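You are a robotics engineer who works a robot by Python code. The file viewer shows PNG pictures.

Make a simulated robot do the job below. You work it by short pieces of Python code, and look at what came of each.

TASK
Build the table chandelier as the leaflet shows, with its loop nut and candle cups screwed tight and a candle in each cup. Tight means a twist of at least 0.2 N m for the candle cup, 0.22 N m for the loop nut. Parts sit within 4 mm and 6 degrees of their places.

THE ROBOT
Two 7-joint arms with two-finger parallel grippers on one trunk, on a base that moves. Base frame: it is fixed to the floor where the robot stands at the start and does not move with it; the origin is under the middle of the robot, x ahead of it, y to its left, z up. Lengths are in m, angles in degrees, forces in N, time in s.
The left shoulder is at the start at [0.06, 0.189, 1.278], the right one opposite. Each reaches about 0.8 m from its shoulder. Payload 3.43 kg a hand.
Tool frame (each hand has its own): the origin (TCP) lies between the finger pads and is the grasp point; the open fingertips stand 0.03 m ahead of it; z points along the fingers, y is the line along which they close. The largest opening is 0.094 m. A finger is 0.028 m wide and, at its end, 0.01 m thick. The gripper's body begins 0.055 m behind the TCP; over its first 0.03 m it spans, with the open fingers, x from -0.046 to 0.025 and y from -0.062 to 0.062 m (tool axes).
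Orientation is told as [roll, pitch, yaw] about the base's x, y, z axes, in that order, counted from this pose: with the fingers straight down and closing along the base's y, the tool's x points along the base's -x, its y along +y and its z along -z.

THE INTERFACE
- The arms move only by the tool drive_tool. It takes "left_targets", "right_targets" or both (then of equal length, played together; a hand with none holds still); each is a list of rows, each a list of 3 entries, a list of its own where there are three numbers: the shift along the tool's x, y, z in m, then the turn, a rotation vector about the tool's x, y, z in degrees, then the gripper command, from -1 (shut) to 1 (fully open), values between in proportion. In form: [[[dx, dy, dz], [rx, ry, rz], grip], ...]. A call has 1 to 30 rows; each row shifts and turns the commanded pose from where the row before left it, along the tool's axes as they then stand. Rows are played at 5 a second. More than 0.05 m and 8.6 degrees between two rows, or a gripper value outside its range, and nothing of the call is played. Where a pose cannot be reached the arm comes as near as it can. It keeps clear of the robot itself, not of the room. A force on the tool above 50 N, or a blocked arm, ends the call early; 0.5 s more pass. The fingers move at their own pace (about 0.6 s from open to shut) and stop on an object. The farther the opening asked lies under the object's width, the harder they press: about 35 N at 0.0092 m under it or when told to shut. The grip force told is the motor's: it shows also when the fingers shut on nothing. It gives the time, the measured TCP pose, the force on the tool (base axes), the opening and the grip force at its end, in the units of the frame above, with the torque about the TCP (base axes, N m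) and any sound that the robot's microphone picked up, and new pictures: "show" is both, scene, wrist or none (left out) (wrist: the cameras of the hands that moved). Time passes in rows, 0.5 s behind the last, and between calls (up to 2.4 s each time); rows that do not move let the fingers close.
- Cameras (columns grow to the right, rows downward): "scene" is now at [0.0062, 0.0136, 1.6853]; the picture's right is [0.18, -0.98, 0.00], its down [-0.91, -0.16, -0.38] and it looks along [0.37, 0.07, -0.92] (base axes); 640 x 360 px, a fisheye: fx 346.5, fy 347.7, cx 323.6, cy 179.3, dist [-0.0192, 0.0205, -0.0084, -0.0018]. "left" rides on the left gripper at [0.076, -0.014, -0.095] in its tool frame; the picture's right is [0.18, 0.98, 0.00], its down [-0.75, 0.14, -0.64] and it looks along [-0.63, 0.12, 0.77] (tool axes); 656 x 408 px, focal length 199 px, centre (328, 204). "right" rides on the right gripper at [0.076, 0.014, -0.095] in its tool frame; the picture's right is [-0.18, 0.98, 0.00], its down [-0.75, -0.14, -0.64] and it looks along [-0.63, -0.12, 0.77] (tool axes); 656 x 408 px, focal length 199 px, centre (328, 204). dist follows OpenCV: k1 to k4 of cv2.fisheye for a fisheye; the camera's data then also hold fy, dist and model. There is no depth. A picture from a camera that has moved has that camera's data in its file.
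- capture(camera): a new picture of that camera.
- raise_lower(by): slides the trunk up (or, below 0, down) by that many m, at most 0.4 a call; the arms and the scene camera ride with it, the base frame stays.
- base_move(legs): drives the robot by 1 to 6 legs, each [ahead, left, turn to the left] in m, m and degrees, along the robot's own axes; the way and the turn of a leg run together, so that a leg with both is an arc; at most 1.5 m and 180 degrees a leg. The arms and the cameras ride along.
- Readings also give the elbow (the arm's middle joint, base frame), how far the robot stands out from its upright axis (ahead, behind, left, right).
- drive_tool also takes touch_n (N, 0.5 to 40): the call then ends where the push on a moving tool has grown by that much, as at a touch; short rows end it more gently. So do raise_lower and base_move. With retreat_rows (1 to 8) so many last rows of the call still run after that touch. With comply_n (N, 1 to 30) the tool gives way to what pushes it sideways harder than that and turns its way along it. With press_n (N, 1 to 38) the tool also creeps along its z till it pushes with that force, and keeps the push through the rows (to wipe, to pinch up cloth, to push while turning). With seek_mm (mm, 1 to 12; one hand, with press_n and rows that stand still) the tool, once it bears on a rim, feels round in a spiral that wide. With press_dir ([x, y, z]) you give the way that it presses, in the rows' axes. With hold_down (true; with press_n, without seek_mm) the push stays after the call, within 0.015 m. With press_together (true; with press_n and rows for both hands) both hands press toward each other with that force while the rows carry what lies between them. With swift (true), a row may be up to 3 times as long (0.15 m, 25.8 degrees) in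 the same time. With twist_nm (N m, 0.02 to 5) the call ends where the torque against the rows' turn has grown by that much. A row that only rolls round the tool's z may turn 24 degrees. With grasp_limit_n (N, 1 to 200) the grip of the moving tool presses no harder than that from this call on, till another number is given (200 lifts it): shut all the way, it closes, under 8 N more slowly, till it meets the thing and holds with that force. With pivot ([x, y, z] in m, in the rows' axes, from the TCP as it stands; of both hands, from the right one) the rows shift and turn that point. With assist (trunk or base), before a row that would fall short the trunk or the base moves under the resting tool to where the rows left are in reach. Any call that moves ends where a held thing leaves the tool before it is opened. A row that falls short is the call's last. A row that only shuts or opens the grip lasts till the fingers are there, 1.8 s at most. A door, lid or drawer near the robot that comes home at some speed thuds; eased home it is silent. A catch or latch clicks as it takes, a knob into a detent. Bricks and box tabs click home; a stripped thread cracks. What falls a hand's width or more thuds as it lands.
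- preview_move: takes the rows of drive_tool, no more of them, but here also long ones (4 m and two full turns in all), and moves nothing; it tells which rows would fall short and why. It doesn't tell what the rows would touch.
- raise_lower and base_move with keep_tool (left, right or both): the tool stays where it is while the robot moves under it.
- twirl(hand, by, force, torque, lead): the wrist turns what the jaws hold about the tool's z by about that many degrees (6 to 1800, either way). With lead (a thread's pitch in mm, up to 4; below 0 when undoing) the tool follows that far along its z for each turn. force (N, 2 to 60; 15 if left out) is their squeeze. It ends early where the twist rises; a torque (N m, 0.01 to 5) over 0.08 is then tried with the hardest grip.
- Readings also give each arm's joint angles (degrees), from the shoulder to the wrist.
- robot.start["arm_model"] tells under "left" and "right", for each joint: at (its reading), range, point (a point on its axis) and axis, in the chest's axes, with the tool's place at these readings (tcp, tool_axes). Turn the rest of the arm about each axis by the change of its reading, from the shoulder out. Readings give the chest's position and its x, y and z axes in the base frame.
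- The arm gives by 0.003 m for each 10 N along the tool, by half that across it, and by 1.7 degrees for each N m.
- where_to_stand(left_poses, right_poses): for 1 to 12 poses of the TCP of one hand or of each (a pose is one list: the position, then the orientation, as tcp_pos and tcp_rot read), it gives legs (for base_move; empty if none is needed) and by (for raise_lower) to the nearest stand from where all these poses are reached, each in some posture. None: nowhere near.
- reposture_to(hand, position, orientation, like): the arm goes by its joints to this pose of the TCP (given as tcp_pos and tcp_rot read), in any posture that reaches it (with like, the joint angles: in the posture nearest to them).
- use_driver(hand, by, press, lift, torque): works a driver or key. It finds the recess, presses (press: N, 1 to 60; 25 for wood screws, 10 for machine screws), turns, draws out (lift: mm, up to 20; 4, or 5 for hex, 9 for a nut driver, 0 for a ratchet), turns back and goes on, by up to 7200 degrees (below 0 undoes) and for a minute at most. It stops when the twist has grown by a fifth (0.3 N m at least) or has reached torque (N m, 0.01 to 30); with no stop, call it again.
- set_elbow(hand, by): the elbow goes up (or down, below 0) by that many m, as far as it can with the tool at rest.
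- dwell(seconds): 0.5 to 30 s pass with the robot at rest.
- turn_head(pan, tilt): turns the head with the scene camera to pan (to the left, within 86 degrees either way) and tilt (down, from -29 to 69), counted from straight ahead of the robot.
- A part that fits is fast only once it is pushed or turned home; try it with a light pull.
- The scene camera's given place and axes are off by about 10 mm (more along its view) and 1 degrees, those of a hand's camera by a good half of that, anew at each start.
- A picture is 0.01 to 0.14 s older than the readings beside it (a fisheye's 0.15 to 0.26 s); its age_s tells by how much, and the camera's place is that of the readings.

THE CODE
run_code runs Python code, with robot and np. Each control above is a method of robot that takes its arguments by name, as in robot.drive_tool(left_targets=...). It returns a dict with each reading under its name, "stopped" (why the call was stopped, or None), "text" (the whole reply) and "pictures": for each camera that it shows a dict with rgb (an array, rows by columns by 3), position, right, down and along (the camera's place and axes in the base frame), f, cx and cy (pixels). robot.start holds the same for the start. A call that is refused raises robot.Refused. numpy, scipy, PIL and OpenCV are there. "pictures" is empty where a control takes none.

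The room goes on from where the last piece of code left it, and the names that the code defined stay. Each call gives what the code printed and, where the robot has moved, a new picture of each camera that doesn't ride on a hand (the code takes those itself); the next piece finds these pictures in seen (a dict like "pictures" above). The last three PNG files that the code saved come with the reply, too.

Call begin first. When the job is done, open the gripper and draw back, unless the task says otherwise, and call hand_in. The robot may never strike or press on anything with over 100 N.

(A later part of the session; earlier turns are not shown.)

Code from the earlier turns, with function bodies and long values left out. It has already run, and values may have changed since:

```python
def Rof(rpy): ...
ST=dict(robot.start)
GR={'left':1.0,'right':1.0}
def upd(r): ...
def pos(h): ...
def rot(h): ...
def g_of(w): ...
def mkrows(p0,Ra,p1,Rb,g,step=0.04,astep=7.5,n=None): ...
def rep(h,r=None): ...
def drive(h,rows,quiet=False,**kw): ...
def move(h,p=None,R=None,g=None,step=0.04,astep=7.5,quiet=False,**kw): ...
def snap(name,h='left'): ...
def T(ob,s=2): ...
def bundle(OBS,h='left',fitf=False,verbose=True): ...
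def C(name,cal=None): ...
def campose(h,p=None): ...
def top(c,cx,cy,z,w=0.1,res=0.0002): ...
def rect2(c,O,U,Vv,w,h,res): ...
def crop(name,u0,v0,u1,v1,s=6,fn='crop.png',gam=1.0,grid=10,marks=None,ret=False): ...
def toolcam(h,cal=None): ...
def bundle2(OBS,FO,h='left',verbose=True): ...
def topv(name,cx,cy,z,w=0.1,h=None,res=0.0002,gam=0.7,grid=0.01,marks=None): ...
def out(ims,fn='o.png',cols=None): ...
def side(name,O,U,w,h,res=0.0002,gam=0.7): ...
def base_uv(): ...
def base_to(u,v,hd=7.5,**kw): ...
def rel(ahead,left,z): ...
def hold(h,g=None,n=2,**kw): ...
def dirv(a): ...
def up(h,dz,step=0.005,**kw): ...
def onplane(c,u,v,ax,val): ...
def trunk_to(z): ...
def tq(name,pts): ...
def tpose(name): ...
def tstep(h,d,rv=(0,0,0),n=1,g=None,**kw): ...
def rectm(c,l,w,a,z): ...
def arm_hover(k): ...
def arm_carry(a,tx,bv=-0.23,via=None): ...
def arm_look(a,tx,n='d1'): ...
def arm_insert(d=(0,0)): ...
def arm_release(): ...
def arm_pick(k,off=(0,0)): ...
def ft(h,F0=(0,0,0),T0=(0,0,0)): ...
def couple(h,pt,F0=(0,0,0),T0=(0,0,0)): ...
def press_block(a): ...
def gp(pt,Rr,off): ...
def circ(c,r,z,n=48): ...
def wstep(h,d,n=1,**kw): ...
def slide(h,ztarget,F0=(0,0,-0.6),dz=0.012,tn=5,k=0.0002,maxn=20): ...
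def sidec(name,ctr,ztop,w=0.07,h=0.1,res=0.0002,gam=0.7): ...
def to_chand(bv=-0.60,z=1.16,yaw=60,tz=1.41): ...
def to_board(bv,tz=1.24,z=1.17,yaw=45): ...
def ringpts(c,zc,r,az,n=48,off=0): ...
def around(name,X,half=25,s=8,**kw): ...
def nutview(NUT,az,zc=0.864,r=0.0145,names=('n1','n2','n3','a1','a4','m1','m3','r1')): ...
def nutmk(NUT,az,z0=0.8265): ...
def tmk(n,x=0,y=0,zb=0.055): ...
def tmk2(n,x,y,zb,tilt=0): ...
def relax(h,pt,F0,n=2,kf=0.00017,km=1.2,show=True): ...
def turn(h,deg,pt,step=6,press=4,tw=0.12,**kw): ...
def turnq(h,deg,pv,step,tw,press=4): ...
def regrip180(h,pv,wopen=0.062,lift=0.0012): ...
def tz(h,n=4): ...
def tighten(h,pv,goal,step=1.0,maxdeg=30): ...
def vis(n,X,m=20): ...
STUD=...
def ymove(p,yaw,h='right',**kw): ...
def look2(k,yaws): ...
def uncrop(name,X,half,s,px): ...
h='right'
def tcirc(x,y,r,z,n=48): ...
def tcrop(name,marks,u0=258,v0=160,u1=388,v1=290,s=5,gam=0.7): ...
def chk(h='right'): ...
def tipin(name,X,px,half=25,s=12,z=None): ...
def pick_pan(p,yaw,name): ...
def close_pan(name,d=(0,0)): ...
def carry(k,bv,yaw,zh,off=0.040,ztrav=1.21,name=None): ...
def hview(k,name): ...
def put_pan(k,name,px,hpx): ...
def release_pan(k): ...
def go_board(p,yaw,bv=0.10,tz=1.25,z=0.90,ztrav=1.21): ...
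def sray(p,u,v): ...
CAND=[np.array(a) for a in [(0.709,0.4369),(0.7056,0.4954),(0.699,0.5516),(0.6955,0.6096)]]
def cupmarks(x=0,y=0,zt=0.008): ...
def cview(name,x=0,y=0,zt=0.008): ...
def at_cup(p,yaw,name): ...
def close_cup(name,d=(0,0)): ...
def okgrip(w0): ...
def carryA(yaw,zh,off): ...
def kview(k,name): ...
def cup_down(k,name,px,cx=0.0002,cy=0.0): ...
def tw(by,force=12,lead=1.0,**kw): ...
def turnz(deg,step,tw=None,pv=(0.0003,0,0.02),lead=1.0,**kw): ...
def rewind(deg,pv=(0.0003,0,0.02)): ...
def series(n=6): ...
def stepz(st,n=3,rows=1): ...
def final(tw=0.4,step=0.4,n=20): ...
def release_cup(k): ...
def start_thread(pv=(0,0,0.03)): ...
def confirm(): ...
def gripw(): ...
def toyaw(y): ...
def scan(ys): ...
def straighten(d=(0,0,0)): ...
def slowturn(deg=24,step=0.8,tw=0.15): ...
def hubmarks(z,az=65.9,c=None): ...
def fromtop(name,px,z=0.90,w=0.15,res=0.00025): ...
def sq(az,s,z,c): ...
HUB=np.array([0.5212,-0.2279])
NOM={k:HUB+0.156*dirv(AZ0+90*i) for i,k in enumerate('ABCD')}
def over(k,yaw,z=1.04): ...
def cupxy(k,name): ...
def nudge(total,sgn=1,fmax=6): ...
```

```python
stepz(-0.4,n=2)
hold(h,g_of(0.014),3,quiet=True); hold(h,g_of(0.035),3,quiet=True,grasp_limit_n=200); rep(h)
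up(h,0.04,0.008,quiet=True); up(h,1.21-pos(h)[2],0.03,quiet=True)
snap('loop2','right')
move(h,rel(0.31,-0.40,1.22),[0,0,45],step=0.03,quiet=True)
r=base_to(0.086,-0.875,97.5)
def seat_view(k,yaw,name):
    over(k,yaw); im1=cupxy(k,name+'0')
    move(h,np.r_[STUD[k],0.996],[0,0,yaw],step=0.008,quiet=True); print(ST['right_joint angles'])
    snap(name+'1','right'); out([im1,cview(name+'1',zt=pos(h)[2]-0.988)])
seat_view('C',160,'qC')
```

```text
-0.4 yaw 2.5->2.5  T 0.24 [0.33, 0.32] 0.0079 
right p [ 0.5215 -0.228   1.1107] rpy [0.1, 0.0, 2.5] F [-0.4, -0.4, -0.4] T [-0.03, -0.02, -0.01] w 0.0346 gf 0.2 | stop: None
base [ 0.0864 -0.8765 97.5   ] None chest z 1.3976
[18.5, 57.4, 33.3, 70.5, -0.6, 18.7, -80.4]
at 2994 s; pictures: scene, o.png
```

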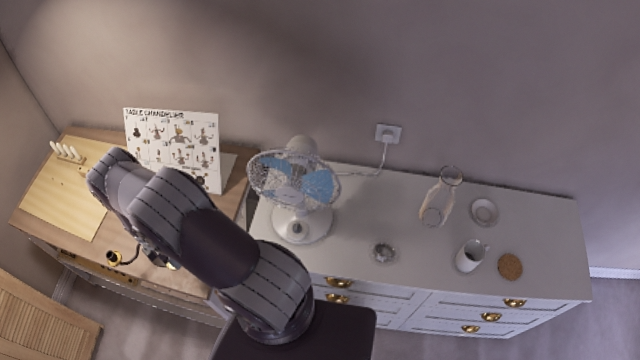

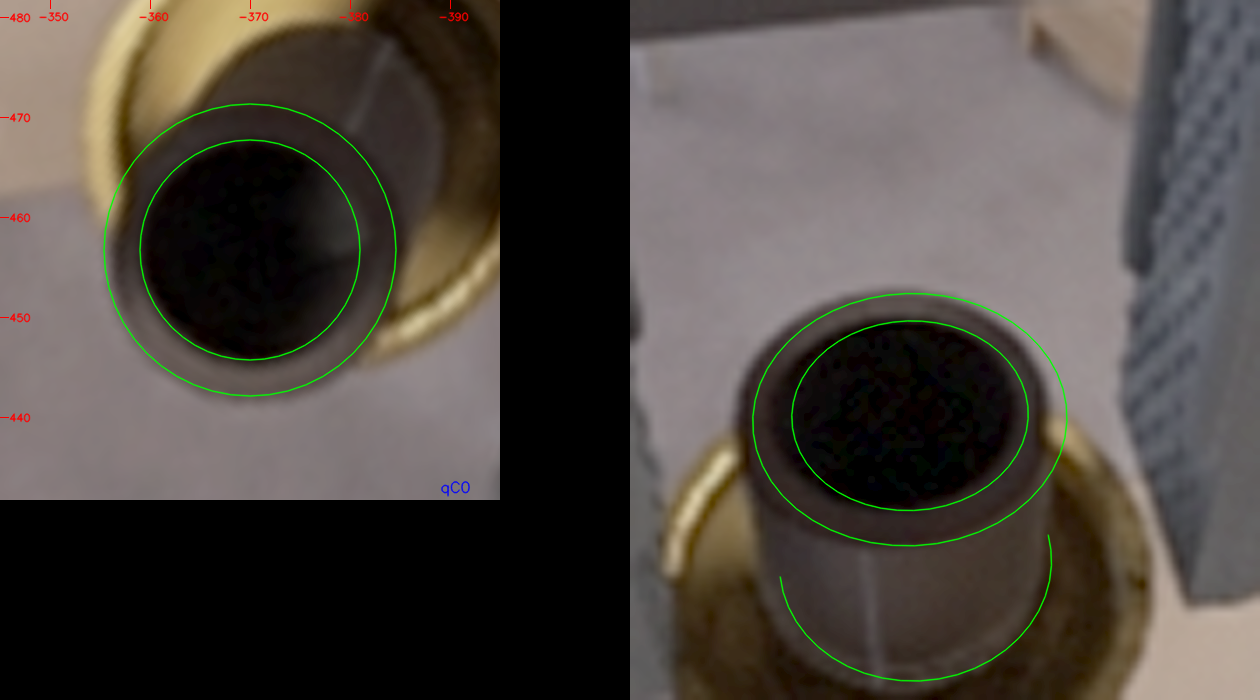

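```python
tstep(h,[-0.0003,0.0014,0],quiet=True)
hold(h,g_of(0.034),3,quiet=True); hold(h,-1,6,quiet=True,grasp_limit_n=200); hold(h,n=3); ft(h)
SND=[]
def listen(r):
    ex=[l for l in r['text'].split('\n') if any(s in l.lower() for s in('sound','heard','crack','click','thud','microphone'))]
    SND.extend(ex); return ex
def series(n=6):
    v=[]
    for i in range(n):
        r=upd(robot.dwell(seconds=0.5)); v.append(r['right_ft_torque'][2]); ex=listen(r)
        if ex: print(ex)
    return v
def creep(tot,step=0.2,tw=0.45,nrest=5):
    Y=0
    while Y<tot-0.5:
        y0=ST['right_tcp_rot'][2]
        r=drive(h,[[[0,0,step/360*0.001],[0,0,step],-1]]*30,pivot=[0.0002,0,0.02],twist_nm=tw,quiet=True); ex=listen(r)
        t0=ST['right_ft_torque'][2]; F=ST['right_contact_force']; s=series(nrest); d=(y0-ST['right_tcp_rot'][2]+180)%360-180; Y+=d
        print('%5.1f'%Y,'STOP' if r['stopped'] else '','T',t0,s,F,ST['right_grip_width'],ex or '')
        if r['stopped'] or ex or np.mean(s[2:])>0.24: return Y,True
    return Y,False
creep(48)
```

```text
right p [ 0.4565 -0.3697  0.9964] rpy [-0.2, 0.2, 160.0] F [0.1, 0.6, 0.9] T [0.06, 0.01, 0.01] w 0.0286 gf 34.4 | stop: None
    right joints allow a turn about the tool's z of: [250.0, -90.0] / stops so far: 1
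   tool F [-0.1 -0.6 -0.9] T [ 0.05 -0.03 -0.01]
  5.5  T 0.26 [0.17, 0.15, 0.15, 0.13, 0.14] [-3.2, -0.2, -0.2] 0.0286 
 11.5  T 0.3 [0.19, 0.18, 0.16, 0.13, 0.1] [-1.9, -0.6, 1.2] 0.0286 
 17.6  T 0.34 [0.28, 0.2, 0.19, 0.11, 0.16] [-2.7, 0.9, 0.0] 0.0286 
 23.5  T 0.23 [0.23, 0.2, 0.2, 0.15, 0.12] [-2.4, -0.9, 0.8] 0.0286 
 29.6  T 0.32 [0.2, 0.19, 0.14, 0.12, 0.11] [-2.3, -2.0, 1.3] 0.0286 
 35.7  T 0.37 [0.26, 0.23, 0.17, 0.18, 0.18] [-2.5, 0.8, 0.4] 0.0286 
 41.6  T 0.26 [0.2, 0.23, 0.18, 0.12, 0.17] [-2.4, 0.0, 1.0] 0.0286 
 47.8  T 0.35 [0.27, 0.2, 0.21, 0.15, 0.16] [-3.3, -0.2, 0.2] 0.0286
at 3095 s; pictures: scene
```

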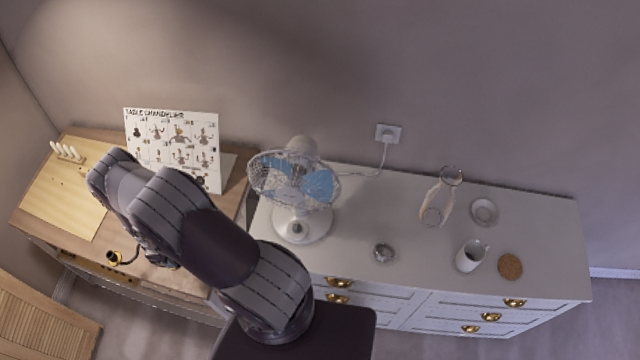

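```python
creep(48)
```

```text
6.1  T 0.4 [0.28, 0.27, 0.24, 0.2, 0.21] [-2.7, -1.3, 1.9] 0.0286 
 12.0  T 0.4 [0.25, 0.26, 0.22, 0.18, 0.21] [-3.4, -1.4, 0.1] 0.0286 
 17.7  T 0.27 [0.24, 0.24, 0.21, 0.15, 0.16] [-3.6, -0.9, -0.2] 0.0286 
 23.7  T 0.49 [0.34, 0.24, 0.28, 0.26, 0.21] [-5.0, -1.7, 0.0] 0.0286
at 3144 s; pictures: scene
```

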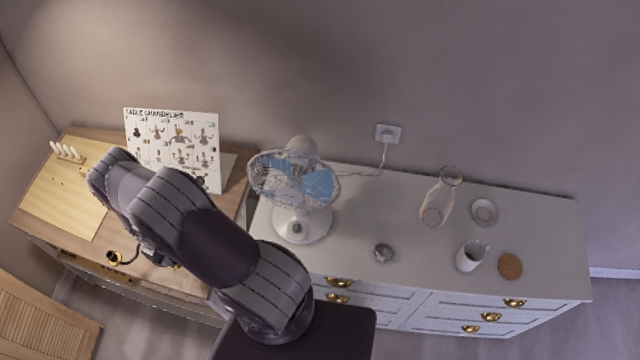

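```python
print(series(10))
for i in range(4): stepz(0.3,n=6)
```

```text
[0.2, 0.2, 0.16, 0.19, 0.2, 0.19, 0.15, 0.2, 0.15, 0.17]
  0.3 yaw 88.4->88.4  T 0.15 [0.15, 0.18, 0.15, 0.18, 0.15, 0.16] 0.0286 
  0.3 yaw 87.8->87.7  T 0.32 [0.28, 0.22, 0.25, 0.22, 0.21, 0.22] 0.0286 
  0.3 yaw 87.7->87.6  T 0.24 [0.19, 0.11, 0.19, 0.17, 0.13, 0.12] 0.0286 
  0.3 yaw 87.5->87.1  T 0.25 [0.19, 0.16, 0.17, 0.2, 0.18, 0.17] 0.0286
at 3162 s; pictures: scene
```

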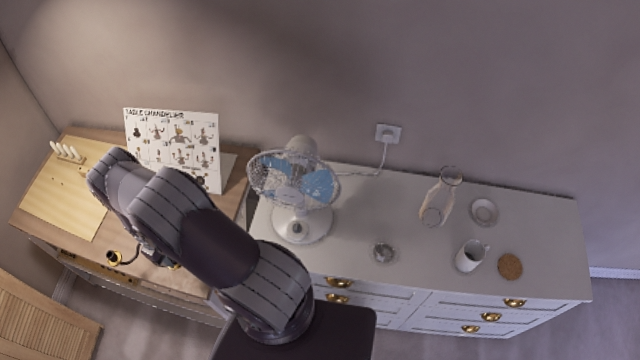

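```python
print(SND)
hold(h,g_of(0.036),2,quiet=True); hold(h,g_of(0.05),2,quiet=True)
up(h,1.04-pos(h)[2],0.009,quiet=True)
out([cupxy('C','qC2'),topv('qC2',NOM['C'][0],NOM['C'][1],0.958,0.08,res=0.00016,marks=[circ(NOM['C'],0.028,0.958)])])
```

```text
[]
at 3166 s; pictures: scene, o.png
```

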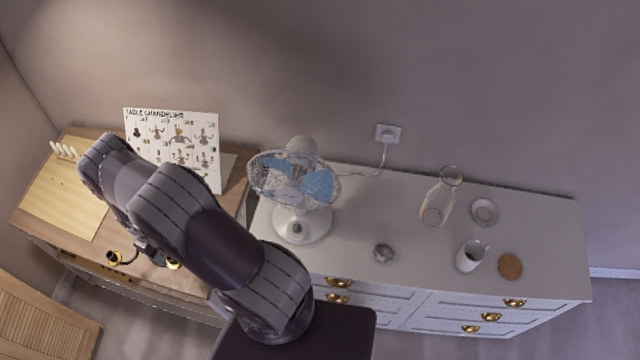

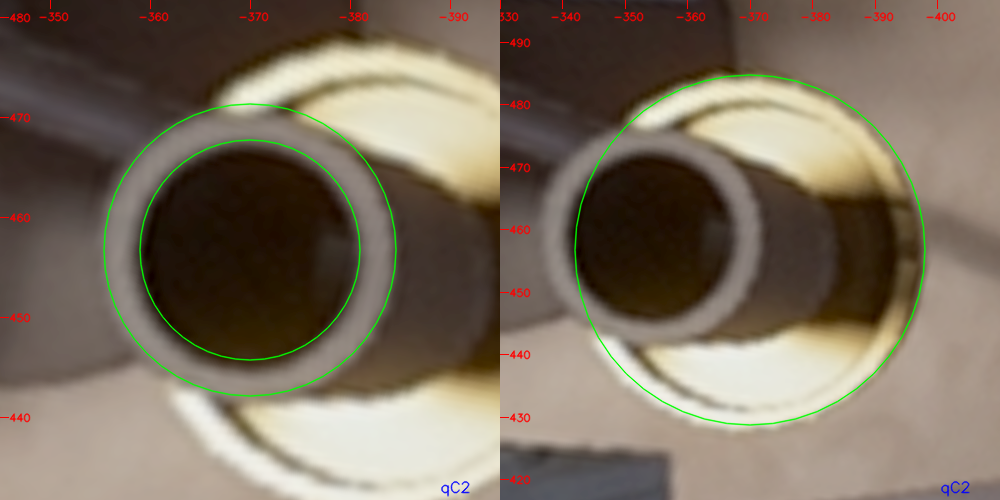

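```python
up(h,1.21-pos(h)[2],0.03,quiet=True)
move(h,rel(0.28,-0.42,1.21),[0,0,45],quiet=True)
r=base_to(0.088,0.11,97.5); r=base_to(0.09,0.138,97.5)
trunk_to(1.20)
ymove(np.r_[CAND[0]-[0.03,0.0],1.01],94.5,g=g_of(0.045)); print(ST['right_joint angles'],ST['chest position'])
for c in CAND:
    for z in (0.908,0.96):
        r=robot.preview_move(right_targets=mkrows(pos(h),rot(h),np.r_[c,z],Rof([0,0,94.5]),GR[h])); print(c,z,r['text'][:300].replace('\n',' | '))
snap('c0','right'); out([crop('c0',0,0,656,408,2,ret=True,gam=0.8)])
```

```text
base [ 0.0855  0.1131 97.5   ] None chest z 1.3976
base [ 0.0915  0.1345 97.4   ] None chest z 1.397
right p [0.6789 0.4342 1.0102] rpy [0.1, -0.2, 94.6] F [0.2, 0.4, -0.5] T [0.02, 0.01, -0.02] w 0.0455 gf 0.0 | stop: None
    right joints allow a turn about the tool's z of: [240.0, -100.0] / stops so far: 1
[71.8, 38.3, 21.7, 73.2, 0.2, 46.7, -69.1] [0.0735, 0.1469, 1.2]
[0.709  0.4369] 0.908 every row is in reach
[0.709  0.4369] 0.96 every row is in reach
[0.7056 0.4954] 0.908 every row is in reach
[0.7056 0.4954] 0.96 every row is in reach
[0.699  0.5516] 0.908 every row is in reach
[0.699  0.5516] 0.96 every row is in reach
[0.6955 0.6096] 0.908 right hand would fall short: row 5, 6 (row 5: joint 6 at its end (1 is at the shoulder); short by 0.013 m and 0.0 degrees; no clear posture reaches the last pose from here; it does with the base 0.1 m ahead and 0.0 to the left; it does with the tool turned by [1.0, -15.0, 0.0] degrees about the base
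[0.6955 0.6096] 0.96 right hand would fall short: row 4, 5 (row 4: joint 6 at its end (1 is at the shoulder); short by 0.023 m and 0.0 degrees; no clear posture reaches the last pose from here; it does with the base 0.1 m ahead and 0.0 to the left; it does with the tool turned by [1.0, -15.0, 0.0] degrees about the base
at 3182 s; pictures: scene, o.png
```

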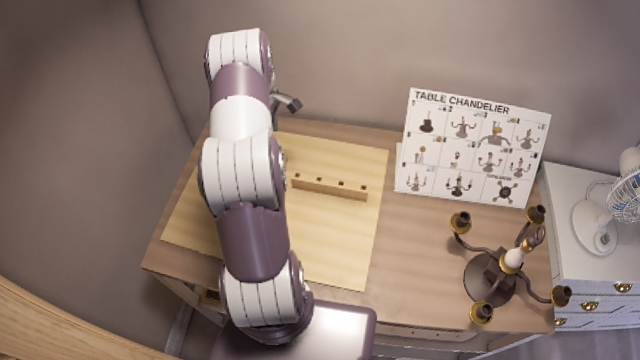

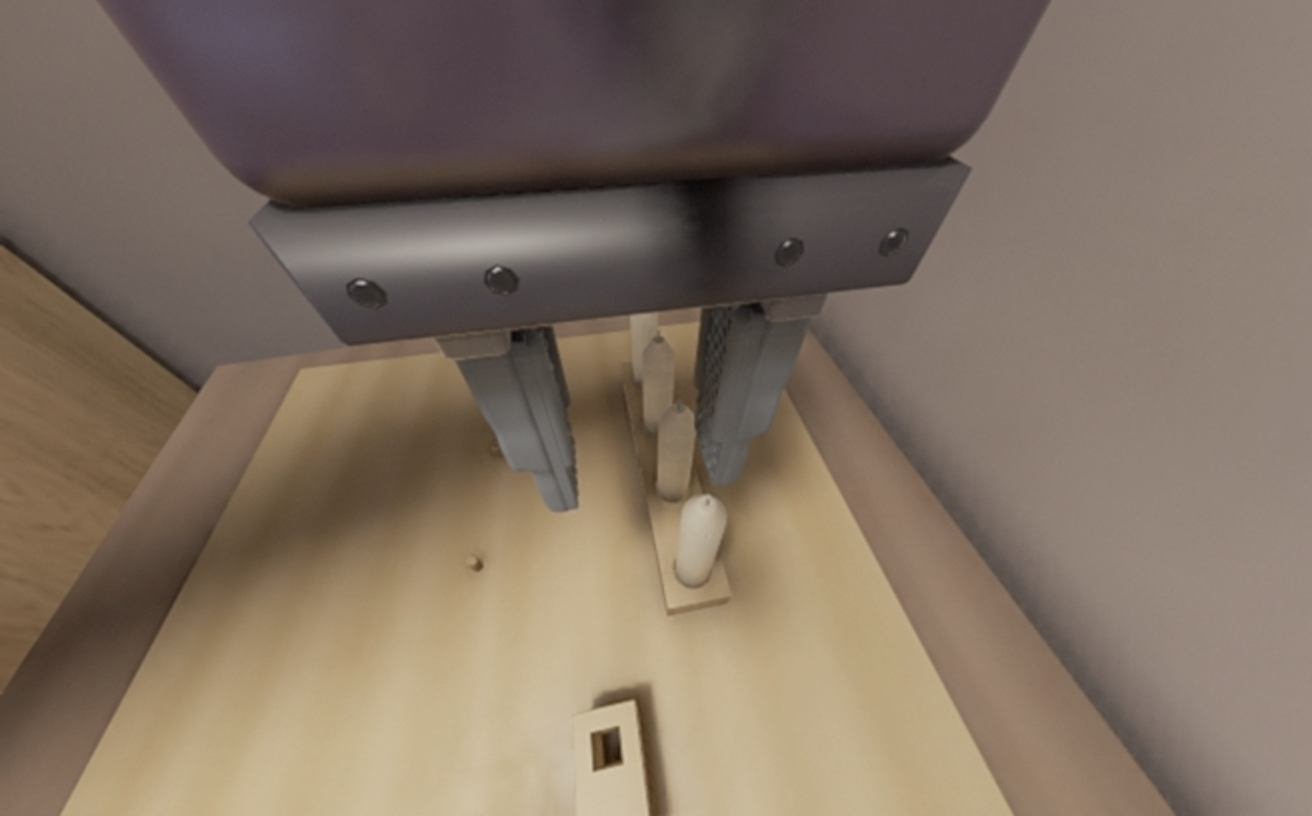

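```python
move(h,np.r_[CAND[0],0.99],[0,0,94.5],step=0.015,quiet=True); snap('c1','right')
def candmarks(c,zt=0.944): return [np.r_[c,zt],circ(c,0.0105,0.92),circ(c,0.0105,0.842)]
out([around(n,np.r_[CAND[0],0.89],35,9,gam=0.9,marks=candmarks(CAND[0])) for n in('c0','c1')]+[around('c0',np.r_[CAND[1],0.90],35,9,gam=0.9,marks=candmarks(CAND[1]))])
```

```text
at 3183 s; pictures: scene, o.png
```

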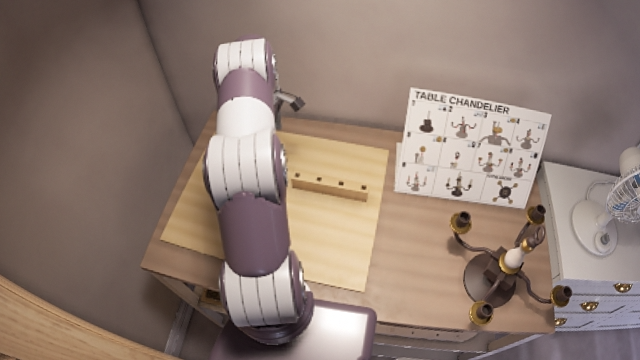

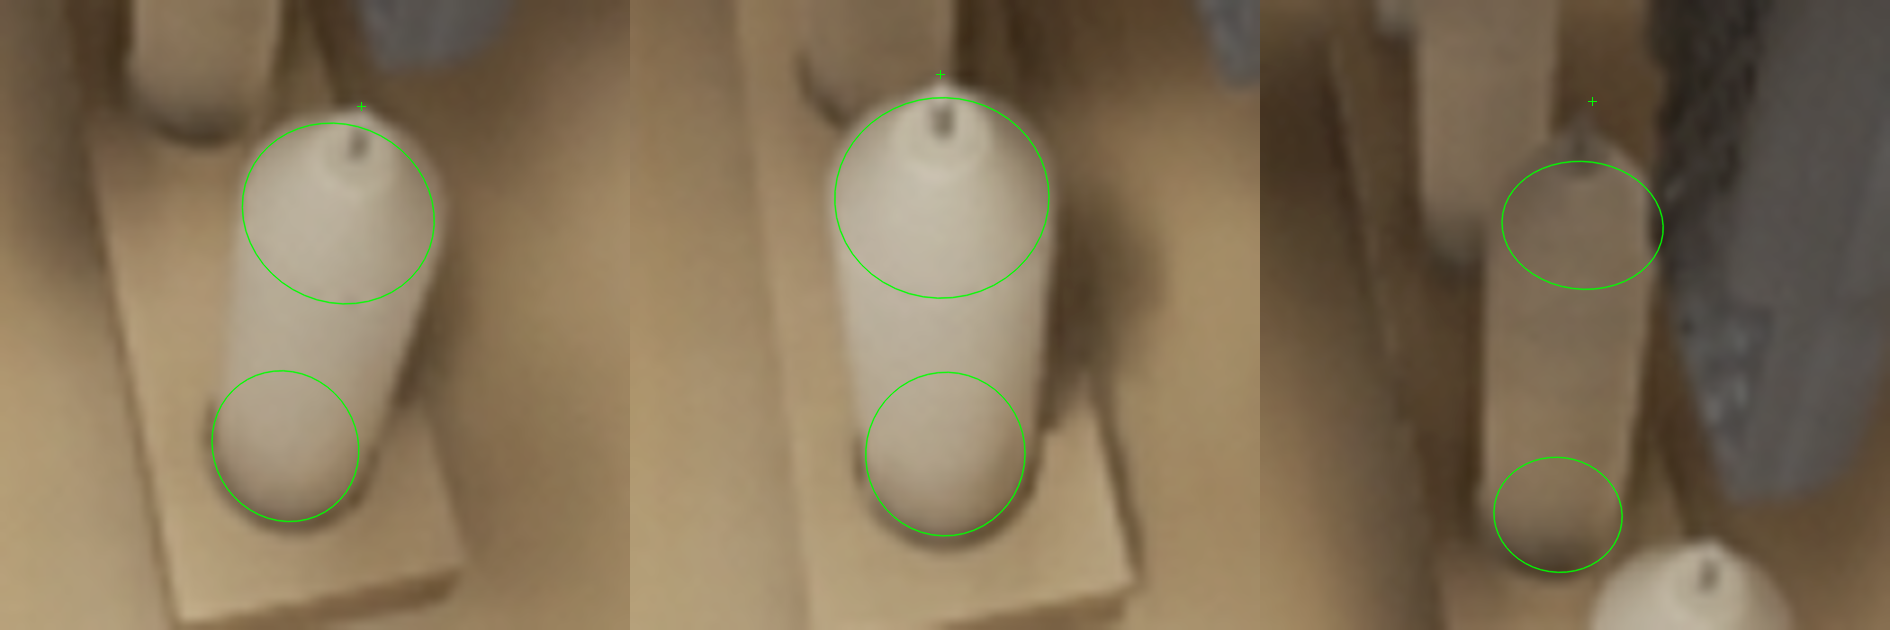

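```python
def candview(name,ztcp,x=0,y=0,r=0.0107):
    m=[np.array([x,y,ztcp-0.941]),tcirc(x,y,r,ztcp-0.922),tcirc(x,y,r,ztcp-0.842)[[i%48 for i in range(-12,13)]],tcirc(x,y,r,ztcp-0.8265)[[i%48 for i in range(-12,13)]]]
    return tcrop(name,m,280,135,370,285,6,0.9)
def at_cand(p,yaw,name,z=0.908):
    move(h,np.r_[p,0.985],[0,0,yaw],g=g_of(0.042),step=0.015,quiet=True)
    r=up(h,z-pos(h)[2],0.005,touch_n=4,quiet=True); hold(h,n=2,quiet=True); rep(h); assert not r['stopped']
    snap(name+'c','right'); print(ST['right_joint angles']); return candview(name+'c',pos(h)[2])
out([at_cand(np.array([0.7094,0.4366]),94.5,'w1')])
```

```text
right p [0.7119 0.4361 0.908 ] rpy [-0.2, -0.1, 94.7] F [-0.1, 1.0, -0.5] T [0.01, 0.01, 0.03] w 0.0425 gf 0.1 | stop: None
[73.0, 56.3, 20.9, 60.5, -0.1, 42.0, -70.2]
at 3189 s; pictures: scene, o.png
```

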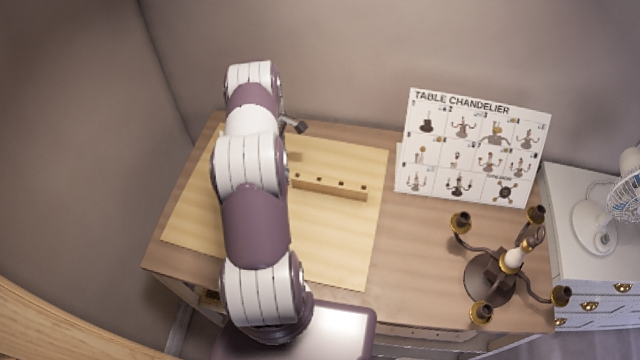

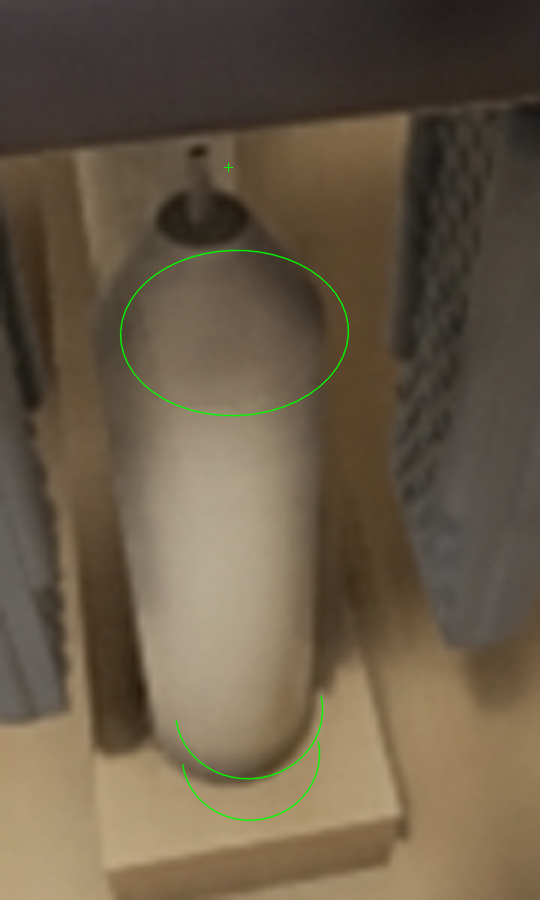

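```python
def close_cand(name,d=(0,0)):
    if np.hypot(*d)>0: tstep(h,[d[0],d[1],0],quiet=True)
    hold(h,g_of(0.028),3,quiet=True)
    hold(h,-1,6,quiet=True,grasp_limit_n=20); hold(h,n=3,quiet=True); rep(h); z0=pos(h)[2]
    snap(name+'g','right'); im0=candview(name+'g',z0)
    up(h,0.008,0.002,quiet=True); rep(h); hold(h,n=5,quiet=True); rep(h)
    snap(name+'h','right'); im1=candview(name+'h',z0)
    return z0,[im0,im1]
z0,ims=close_cand('w1',(0,0.0022))
out(ims)
```

```text
right p [0.7107 0.4369 0.9072] rpy [-0.1, 0.0, 94.6] F [-0.5, 0.7, 1.8] T [0.0, 0.04, 0.0] w 0.0208 gf 20.4 | stop: None
right p [0.7101 0.4375 0.915 ] rpy [-0.2, -0.1, 94.6] F [-0.2, 0.5, -0.6] T [-0.01, 0.02, 0.01] w 0.0208 gf 20.1 | stop: None
right p [0.7098 0.437  0.9148] rpy [-0.1, 0.0, 94.6] F [0.1, -0.1, 0.6] T [-0.01, 0.01, -0.02] w 0.0208 gf 20.7 | stop: None
at 3196 s; pictures: scene, o.png
```

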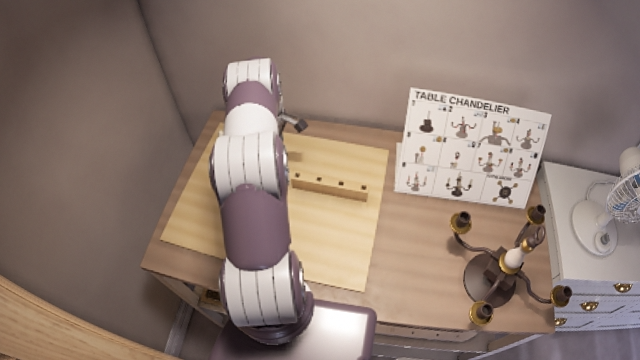

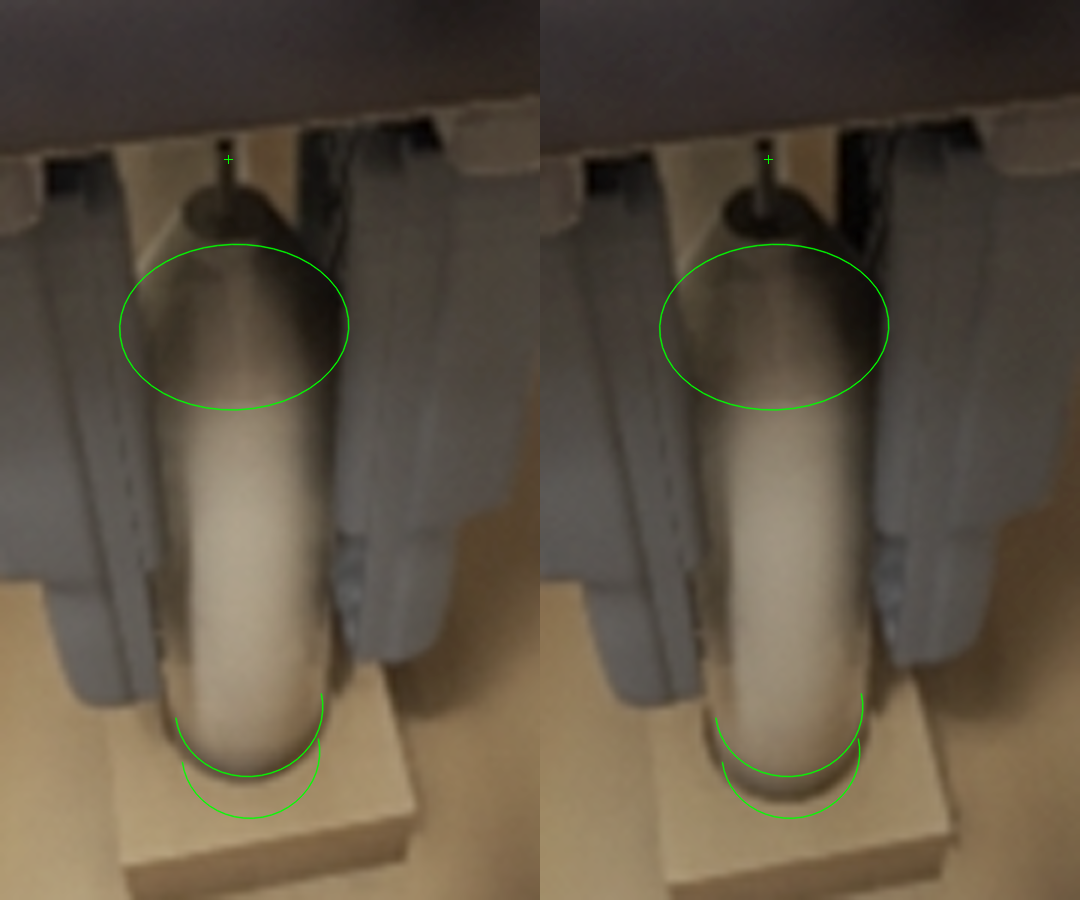

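```python
up(h,0.012,0.003,quiet=True); chk(); up(h,0.03,0.006,quiet=True); chk()
snap('w1d','right')
out([candview('w1d',z0),tcrop('w1d',[],295,230,345,285,14,0.9)])
```

```text
grip 0.0208 19.8 [0.7091 0.4377 0.9276] [-0.1, 0.0, 94.6]
grip 0.0208 20.3 [0.7095 0.4364 0.9571] [-0.1, 0.0, 94.6]
at 3200 s; pictures: scene, o.png
```

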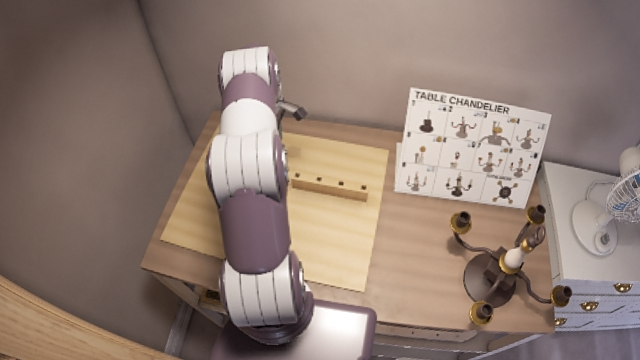

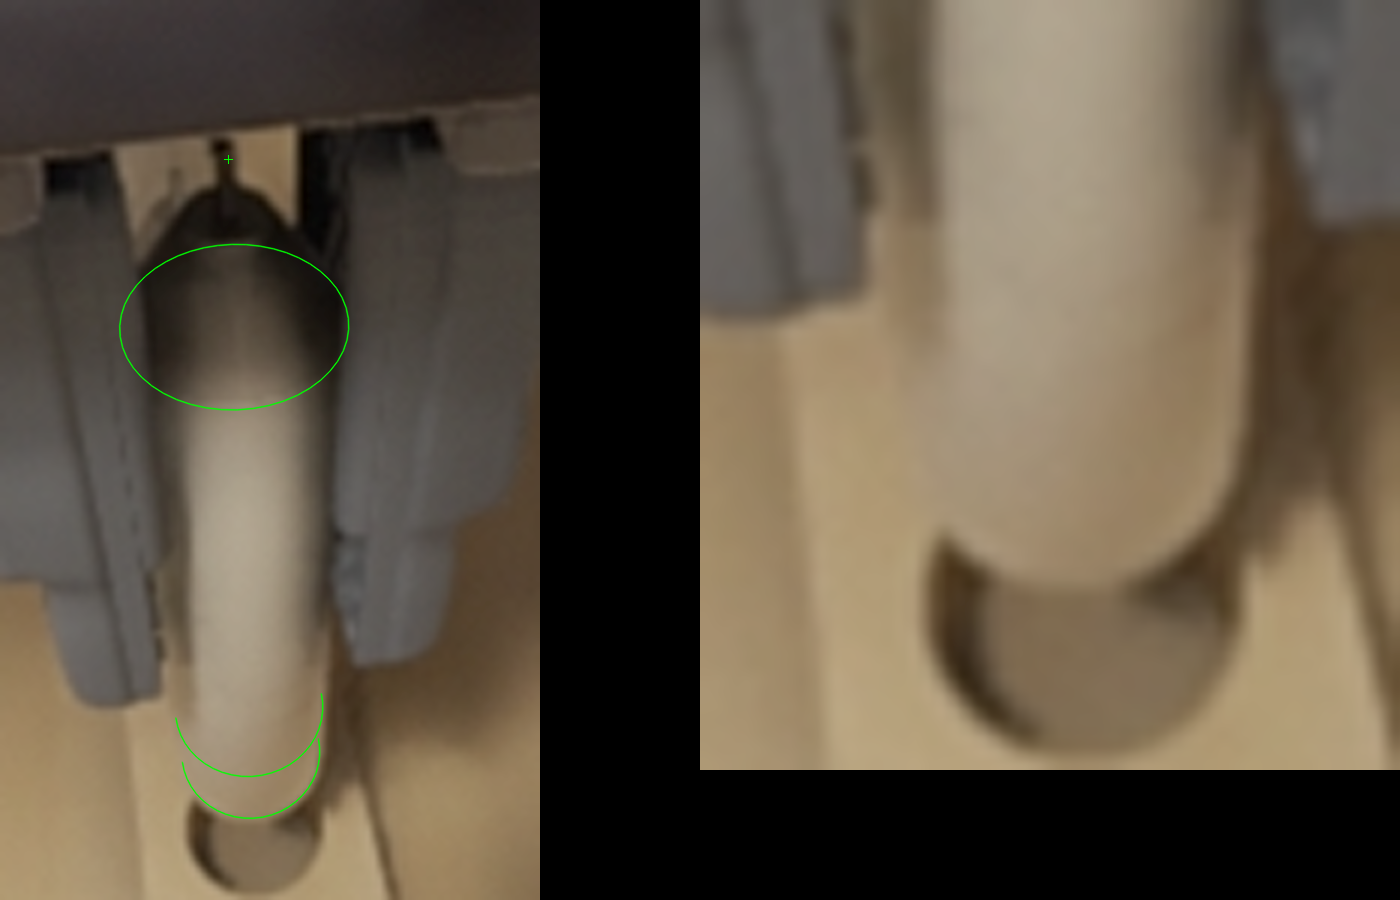

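```python
LB=z0-0.8265; print(LB)
def carry_c(k,bv,yaw,off=0.028,ztrav=1.235):
    w0=ST['right_grip_width']
    wstep(h,[0,0,1.04-pos(h)[2]],n=5,quiet=True); okgrip(w0)
    move(h,rel(0.25,-0.42,1.06),[0,0,60],step=0.025,quiet=True); okgrip(w0)
    trunk_to(1.41)
    move(h,rel(0.31,-0.40,ztrav),[0,0,45],step=0.025,quiet=True); okgrip(w0); assert pos(h)[2]>ztrav-0.005
    r=base_to(0.086,bv,97.5); assert not r['stopped']; okgrip(w0)
    t=STUD[k]+off*dirv(yaw); zh=0.988+0.006+LB
    ymove(np.r_[t,ztrav],yaw,step=0.025,quiet=True)
    move(h,np.r_[t,zh+0.04],[0,0,yaw],step=0.02,quiet=True); okgrip(w0)
    move(h,np.r_[t,zh],[0,0,yaw],step=0.012)
    print(ST['right_joint angles'])
def wview(k,name,x=0.0003,y=0):
    snap(name,'right')
    out([around(name,np.r_[STUD[k],0.988],25,12,gam=0.6,marks=[np.r_[STUD[k],0.988],circ(STUD[k],0.0146,0.988),circ(STUD[k],0.011,0.988)]),candview(name,LB+0.8265,x,y)])
carry_c('C',-0.86,66); wview('C','wC')
```

```text
0.0807
grip 0.0208 20.6 [0.7117 0.4367 1.0415] [-0.1, 0.0, 94.6]
grip 0.0208 19.9 [0.4538 0.4474 1.0596] [-0.1, 0.0, 59.9]
grip 0.0208 20.9 [0.4317 0.5045 1.236 ] [0.3, -0.2, 45.0]
base [ 0.0833 -0.846  97.1   ] None chest z 1.4077
grip 0.0208 20.5 [ 0.554  -0.4767  1.2358] [0.3, -0.1, 44.6]
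grip 0.0208 20.4 [ 0.4677 -0.3461  1.1134] [-0.2, 0.1, 65.9]
right p [ 0.4682 -0.3451  1.0738] rpy [0.1, -0.1, 65.8] F [0.1, 0.0, -0.9] T [0.01, 0.02, 0.02] w 0.0208 gf 20.4 | stop: None
    right joints allow a turn about the tool's z of: [160.0, -180.0] / stops so far: 1
[20.4, 45.7, 33.7, 77.5, 0.3, 23.0, 10.5]
at 3223 s; pictures: scene, o.png
```

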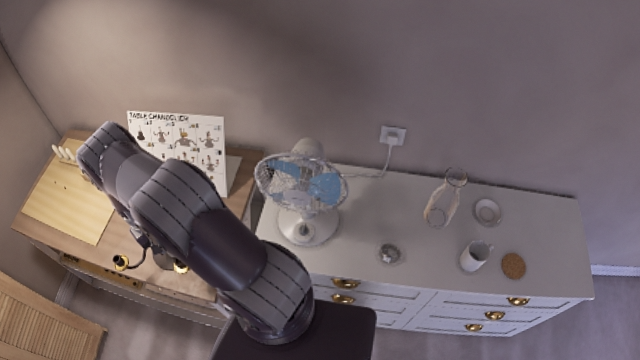

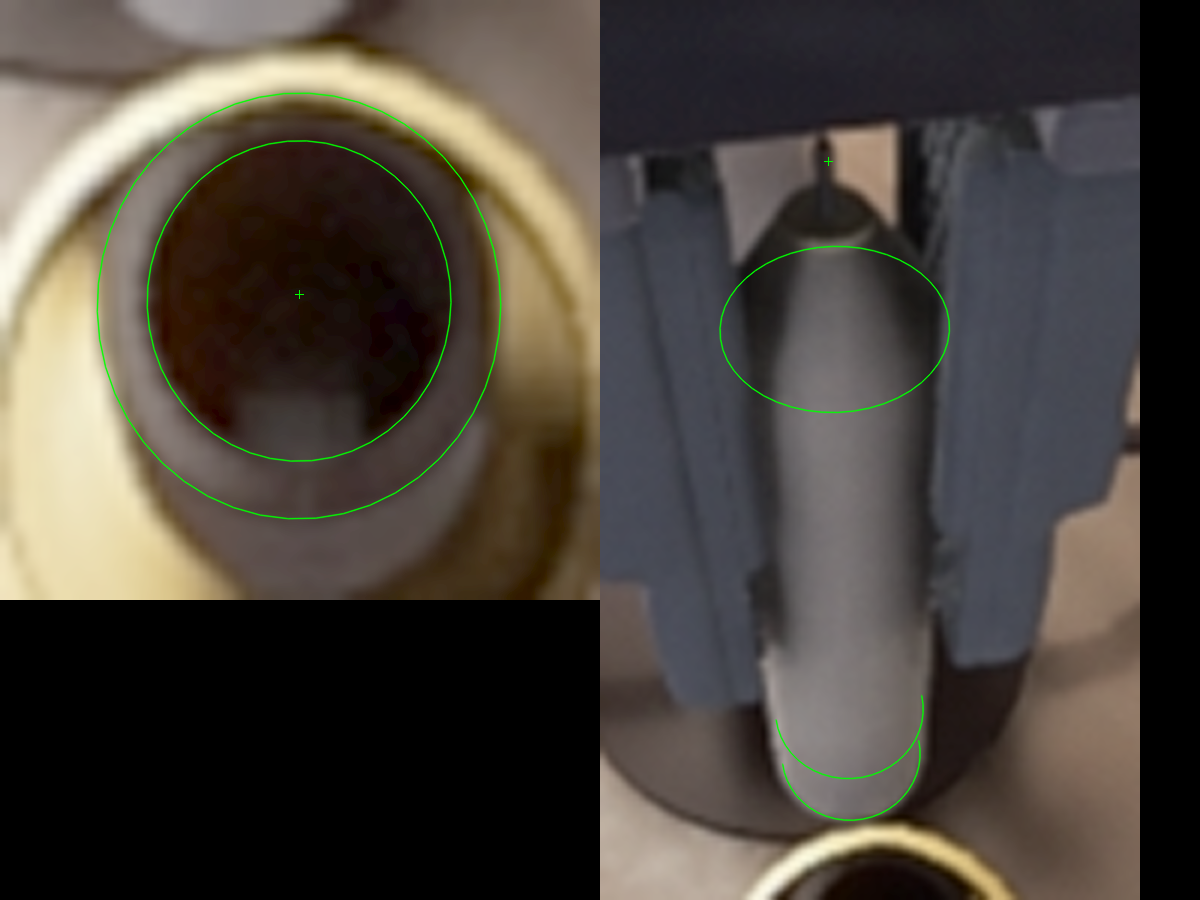

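```python
def cand_over(k,name,px,x=0.0003,y=0):
    a,Xw=tipin(name,np.r_[STUD[k],0.988],px,z=0.988)
    tstep(h,[a[0]-x,a[1]-y,0],n=4,quiet=True)
    up(h,0.988+0.0025+LB-pos(h)[2],0.002,quiet=True)
    return lineup(name+'2',x,y)
def lineup(name,x=0.0003,y=0):
    snap(name,'right'); zt=pos(h)[2]-0.988; print(pos(h),ST['right_tcp_rot'],ST['right_contact_force'])
    half=[i%48 for i in range(-16,17)]
    return tcrop(name,[tcirc(x,y,0.0106,LB)[half],tcirc(x,y,0.0146,zt)[half]],296,240,346,290,14,0.6)
out([cand_over('C','wC',(297,292))])
```

```text
tip world [ 0.4563 -0.3696  0.988 ] tool [0.0273 0.0002 0.0869]
[ 0.456  -0.3685  1.0714] [0.1, -0.1, 65.8] [0.4, -0.1, -0.7]
at 3225 s; pictures: scene, o.png
```

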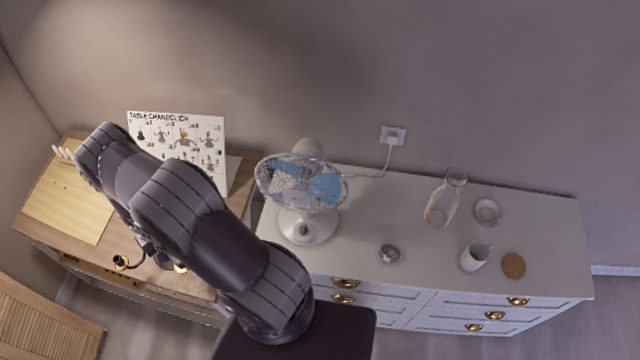

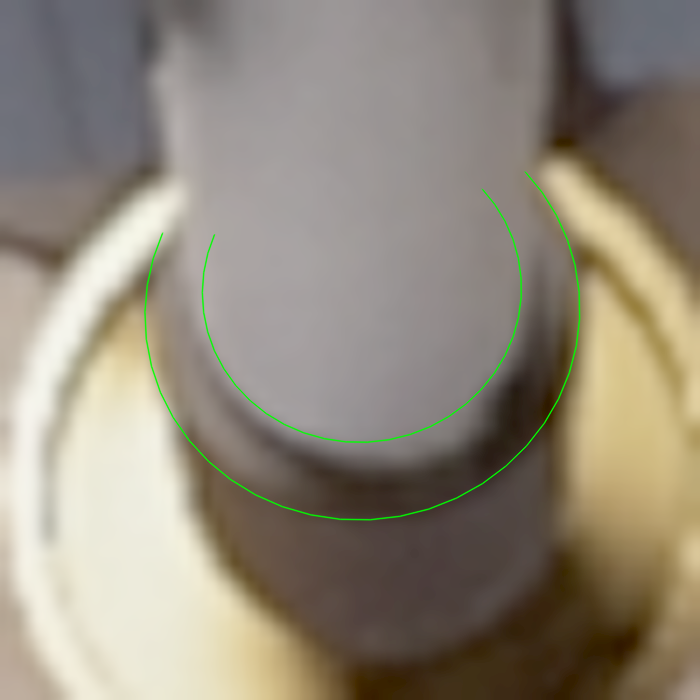

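```python
def cand_down(depth=0.026,tn=3):
    r=up(h,-depth,0.0015,touch_n=tn,quiet=True); hold(h,n=4,quiet=True)
    print('foot z %.4f'%(pos(h)[2]-LB),'STOP' if r['stopped'] else '',pos(h),ST['right_contact_force'],ST['right_ft_torque'],ST['right_grip_width'],listen(r)); return r
r=cand_down()
out([lineup('wC3')])
```

```text
foot z 0.9665  [ 0.4565 -0.3677  1.0472] [-0.2, 1.2, -0.4] [0.06, -0.01, 0.03] 0.0208 []
[ 0.4566 -0.3677  1.0472] [0.1, -0.2, 65.8] [0.8, 1.9, 0.6]
at 3231 s; pictures: scene, o.png
```

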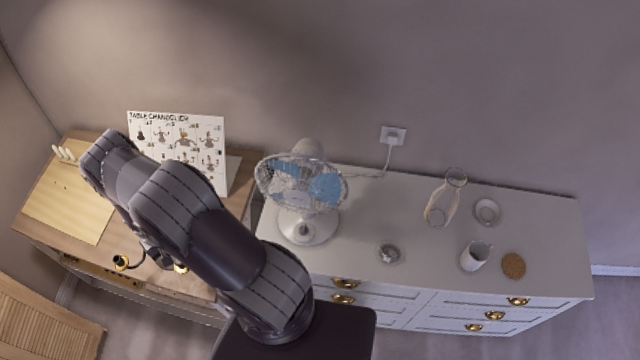

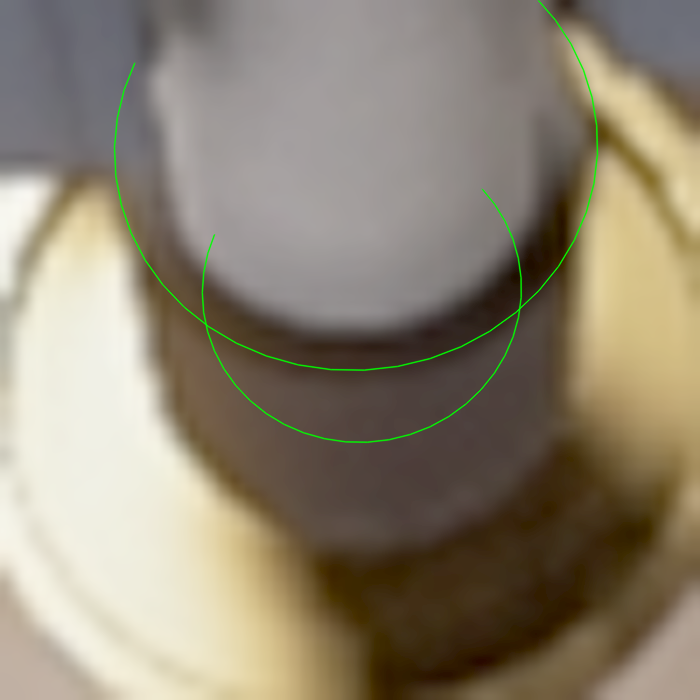

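```python
def cand_floor(n=6):
    for i in range(n):
        up(h,-0.0008,0.001,quiet=True); hold(h,n=4,quiet=True); print('foot z %.4f'%(pos(h)[2]-LB),ST['right_contact_force'],ST['right_ft_torque'])
        if ST['right_contact_force'][2]>2.2: return True
    return False
print(cand_floor())
```

```text
foot z 0.9649 [1.0, 0.5, -0.6] [0.06, 0.0, 0.0]
foot z 0.9647 [-0.1, -1.0, 1.2] [-0.02, -0.05, 0.03]
foot z 0.9643 [0.1, -0.5, 3.0] [-0.04, -0.03, 0.0]
True
at 3234 s; pictures: scene
```

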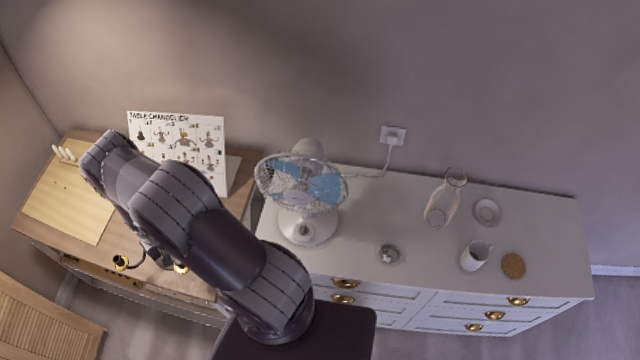

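```python
def release_cand(k):
    up(h,0.0007,quiet=True)
    hold(h,g_of(0.026),3,quiet=True); hold(h,g_of(0.046),3,quiet=True)
    snap('f'+k+'0','right'); im0=candview('f'+k+'0',LB+0.8265)
    up(h,0.09,0.01,quiet=True)
    snap('f'+k,'right')
    im=around('f'+k,np.r_[STUD[k],1.03],50,9,gam=0.8,marks=[np.r_[STUD[k],0.9645+0.1165],circ(STUD[k],0.0106,0.9645+0.0955),circ(STUD[k],0.0146,0.988)])
    up(h,1.22-pos(h)[2],0.03,quiet=True)
    return [im0,im]
def go_cands(tz=1.22):
    move(h,rel(0.28,-0.42,1.22),[0,0,45],quiet=True)
    r=base_to(0.088,0.10,97.5); assert not r['stopped']
    r=base_to(0.09,0.138,97.5); assert not r['stopped']
    trunk_to(tz)
ims=release_cand('C')
go_cands()
ymove(np.r_[CAND[1],0.99],94.5,g=g_of(0.042),step=0.03); snap('c2','right')
out(ims+[around('c2',np.r_[CAND[1],0.89],35,9,gam=0.9,marks=candmarks(CAND[1],0.942))])
```

```text
base [ 0.0826  0.0848 97.5   ] None chest z 1.4085
base [ 0.094   0.1442 97.4   ] None chest z 1.4088
right p [0.7024 0.4957 0.9895] rpy [0.0, 0.0, 94.4] F [0.2, 0.1, 0.1] T [0.01, 0.01, -0.01] w 0.0418 gf 0.0 | stop: None
    right joints allow a turn about the tool's z of: [230.0, -100.0] / stops so far: 1
at 3256 s; pictures: scene
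```

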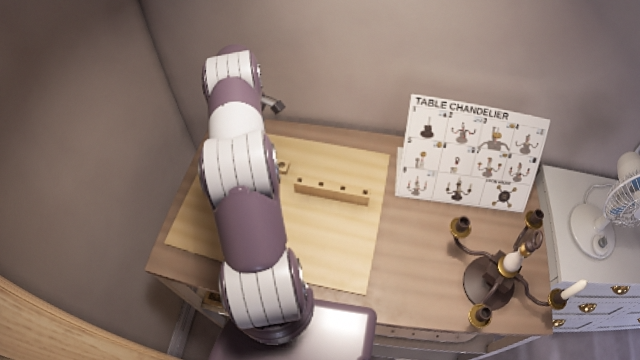

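```python
out(ims,'o1.png'); out([around('c2',np.r_[CAND[1],0.89],35,9,gam=0.9,marks=candmarks(CAND[1],0.942))],'o2.png')
```

```text
at 3256 s; pictures: o1.png, o2.png
```

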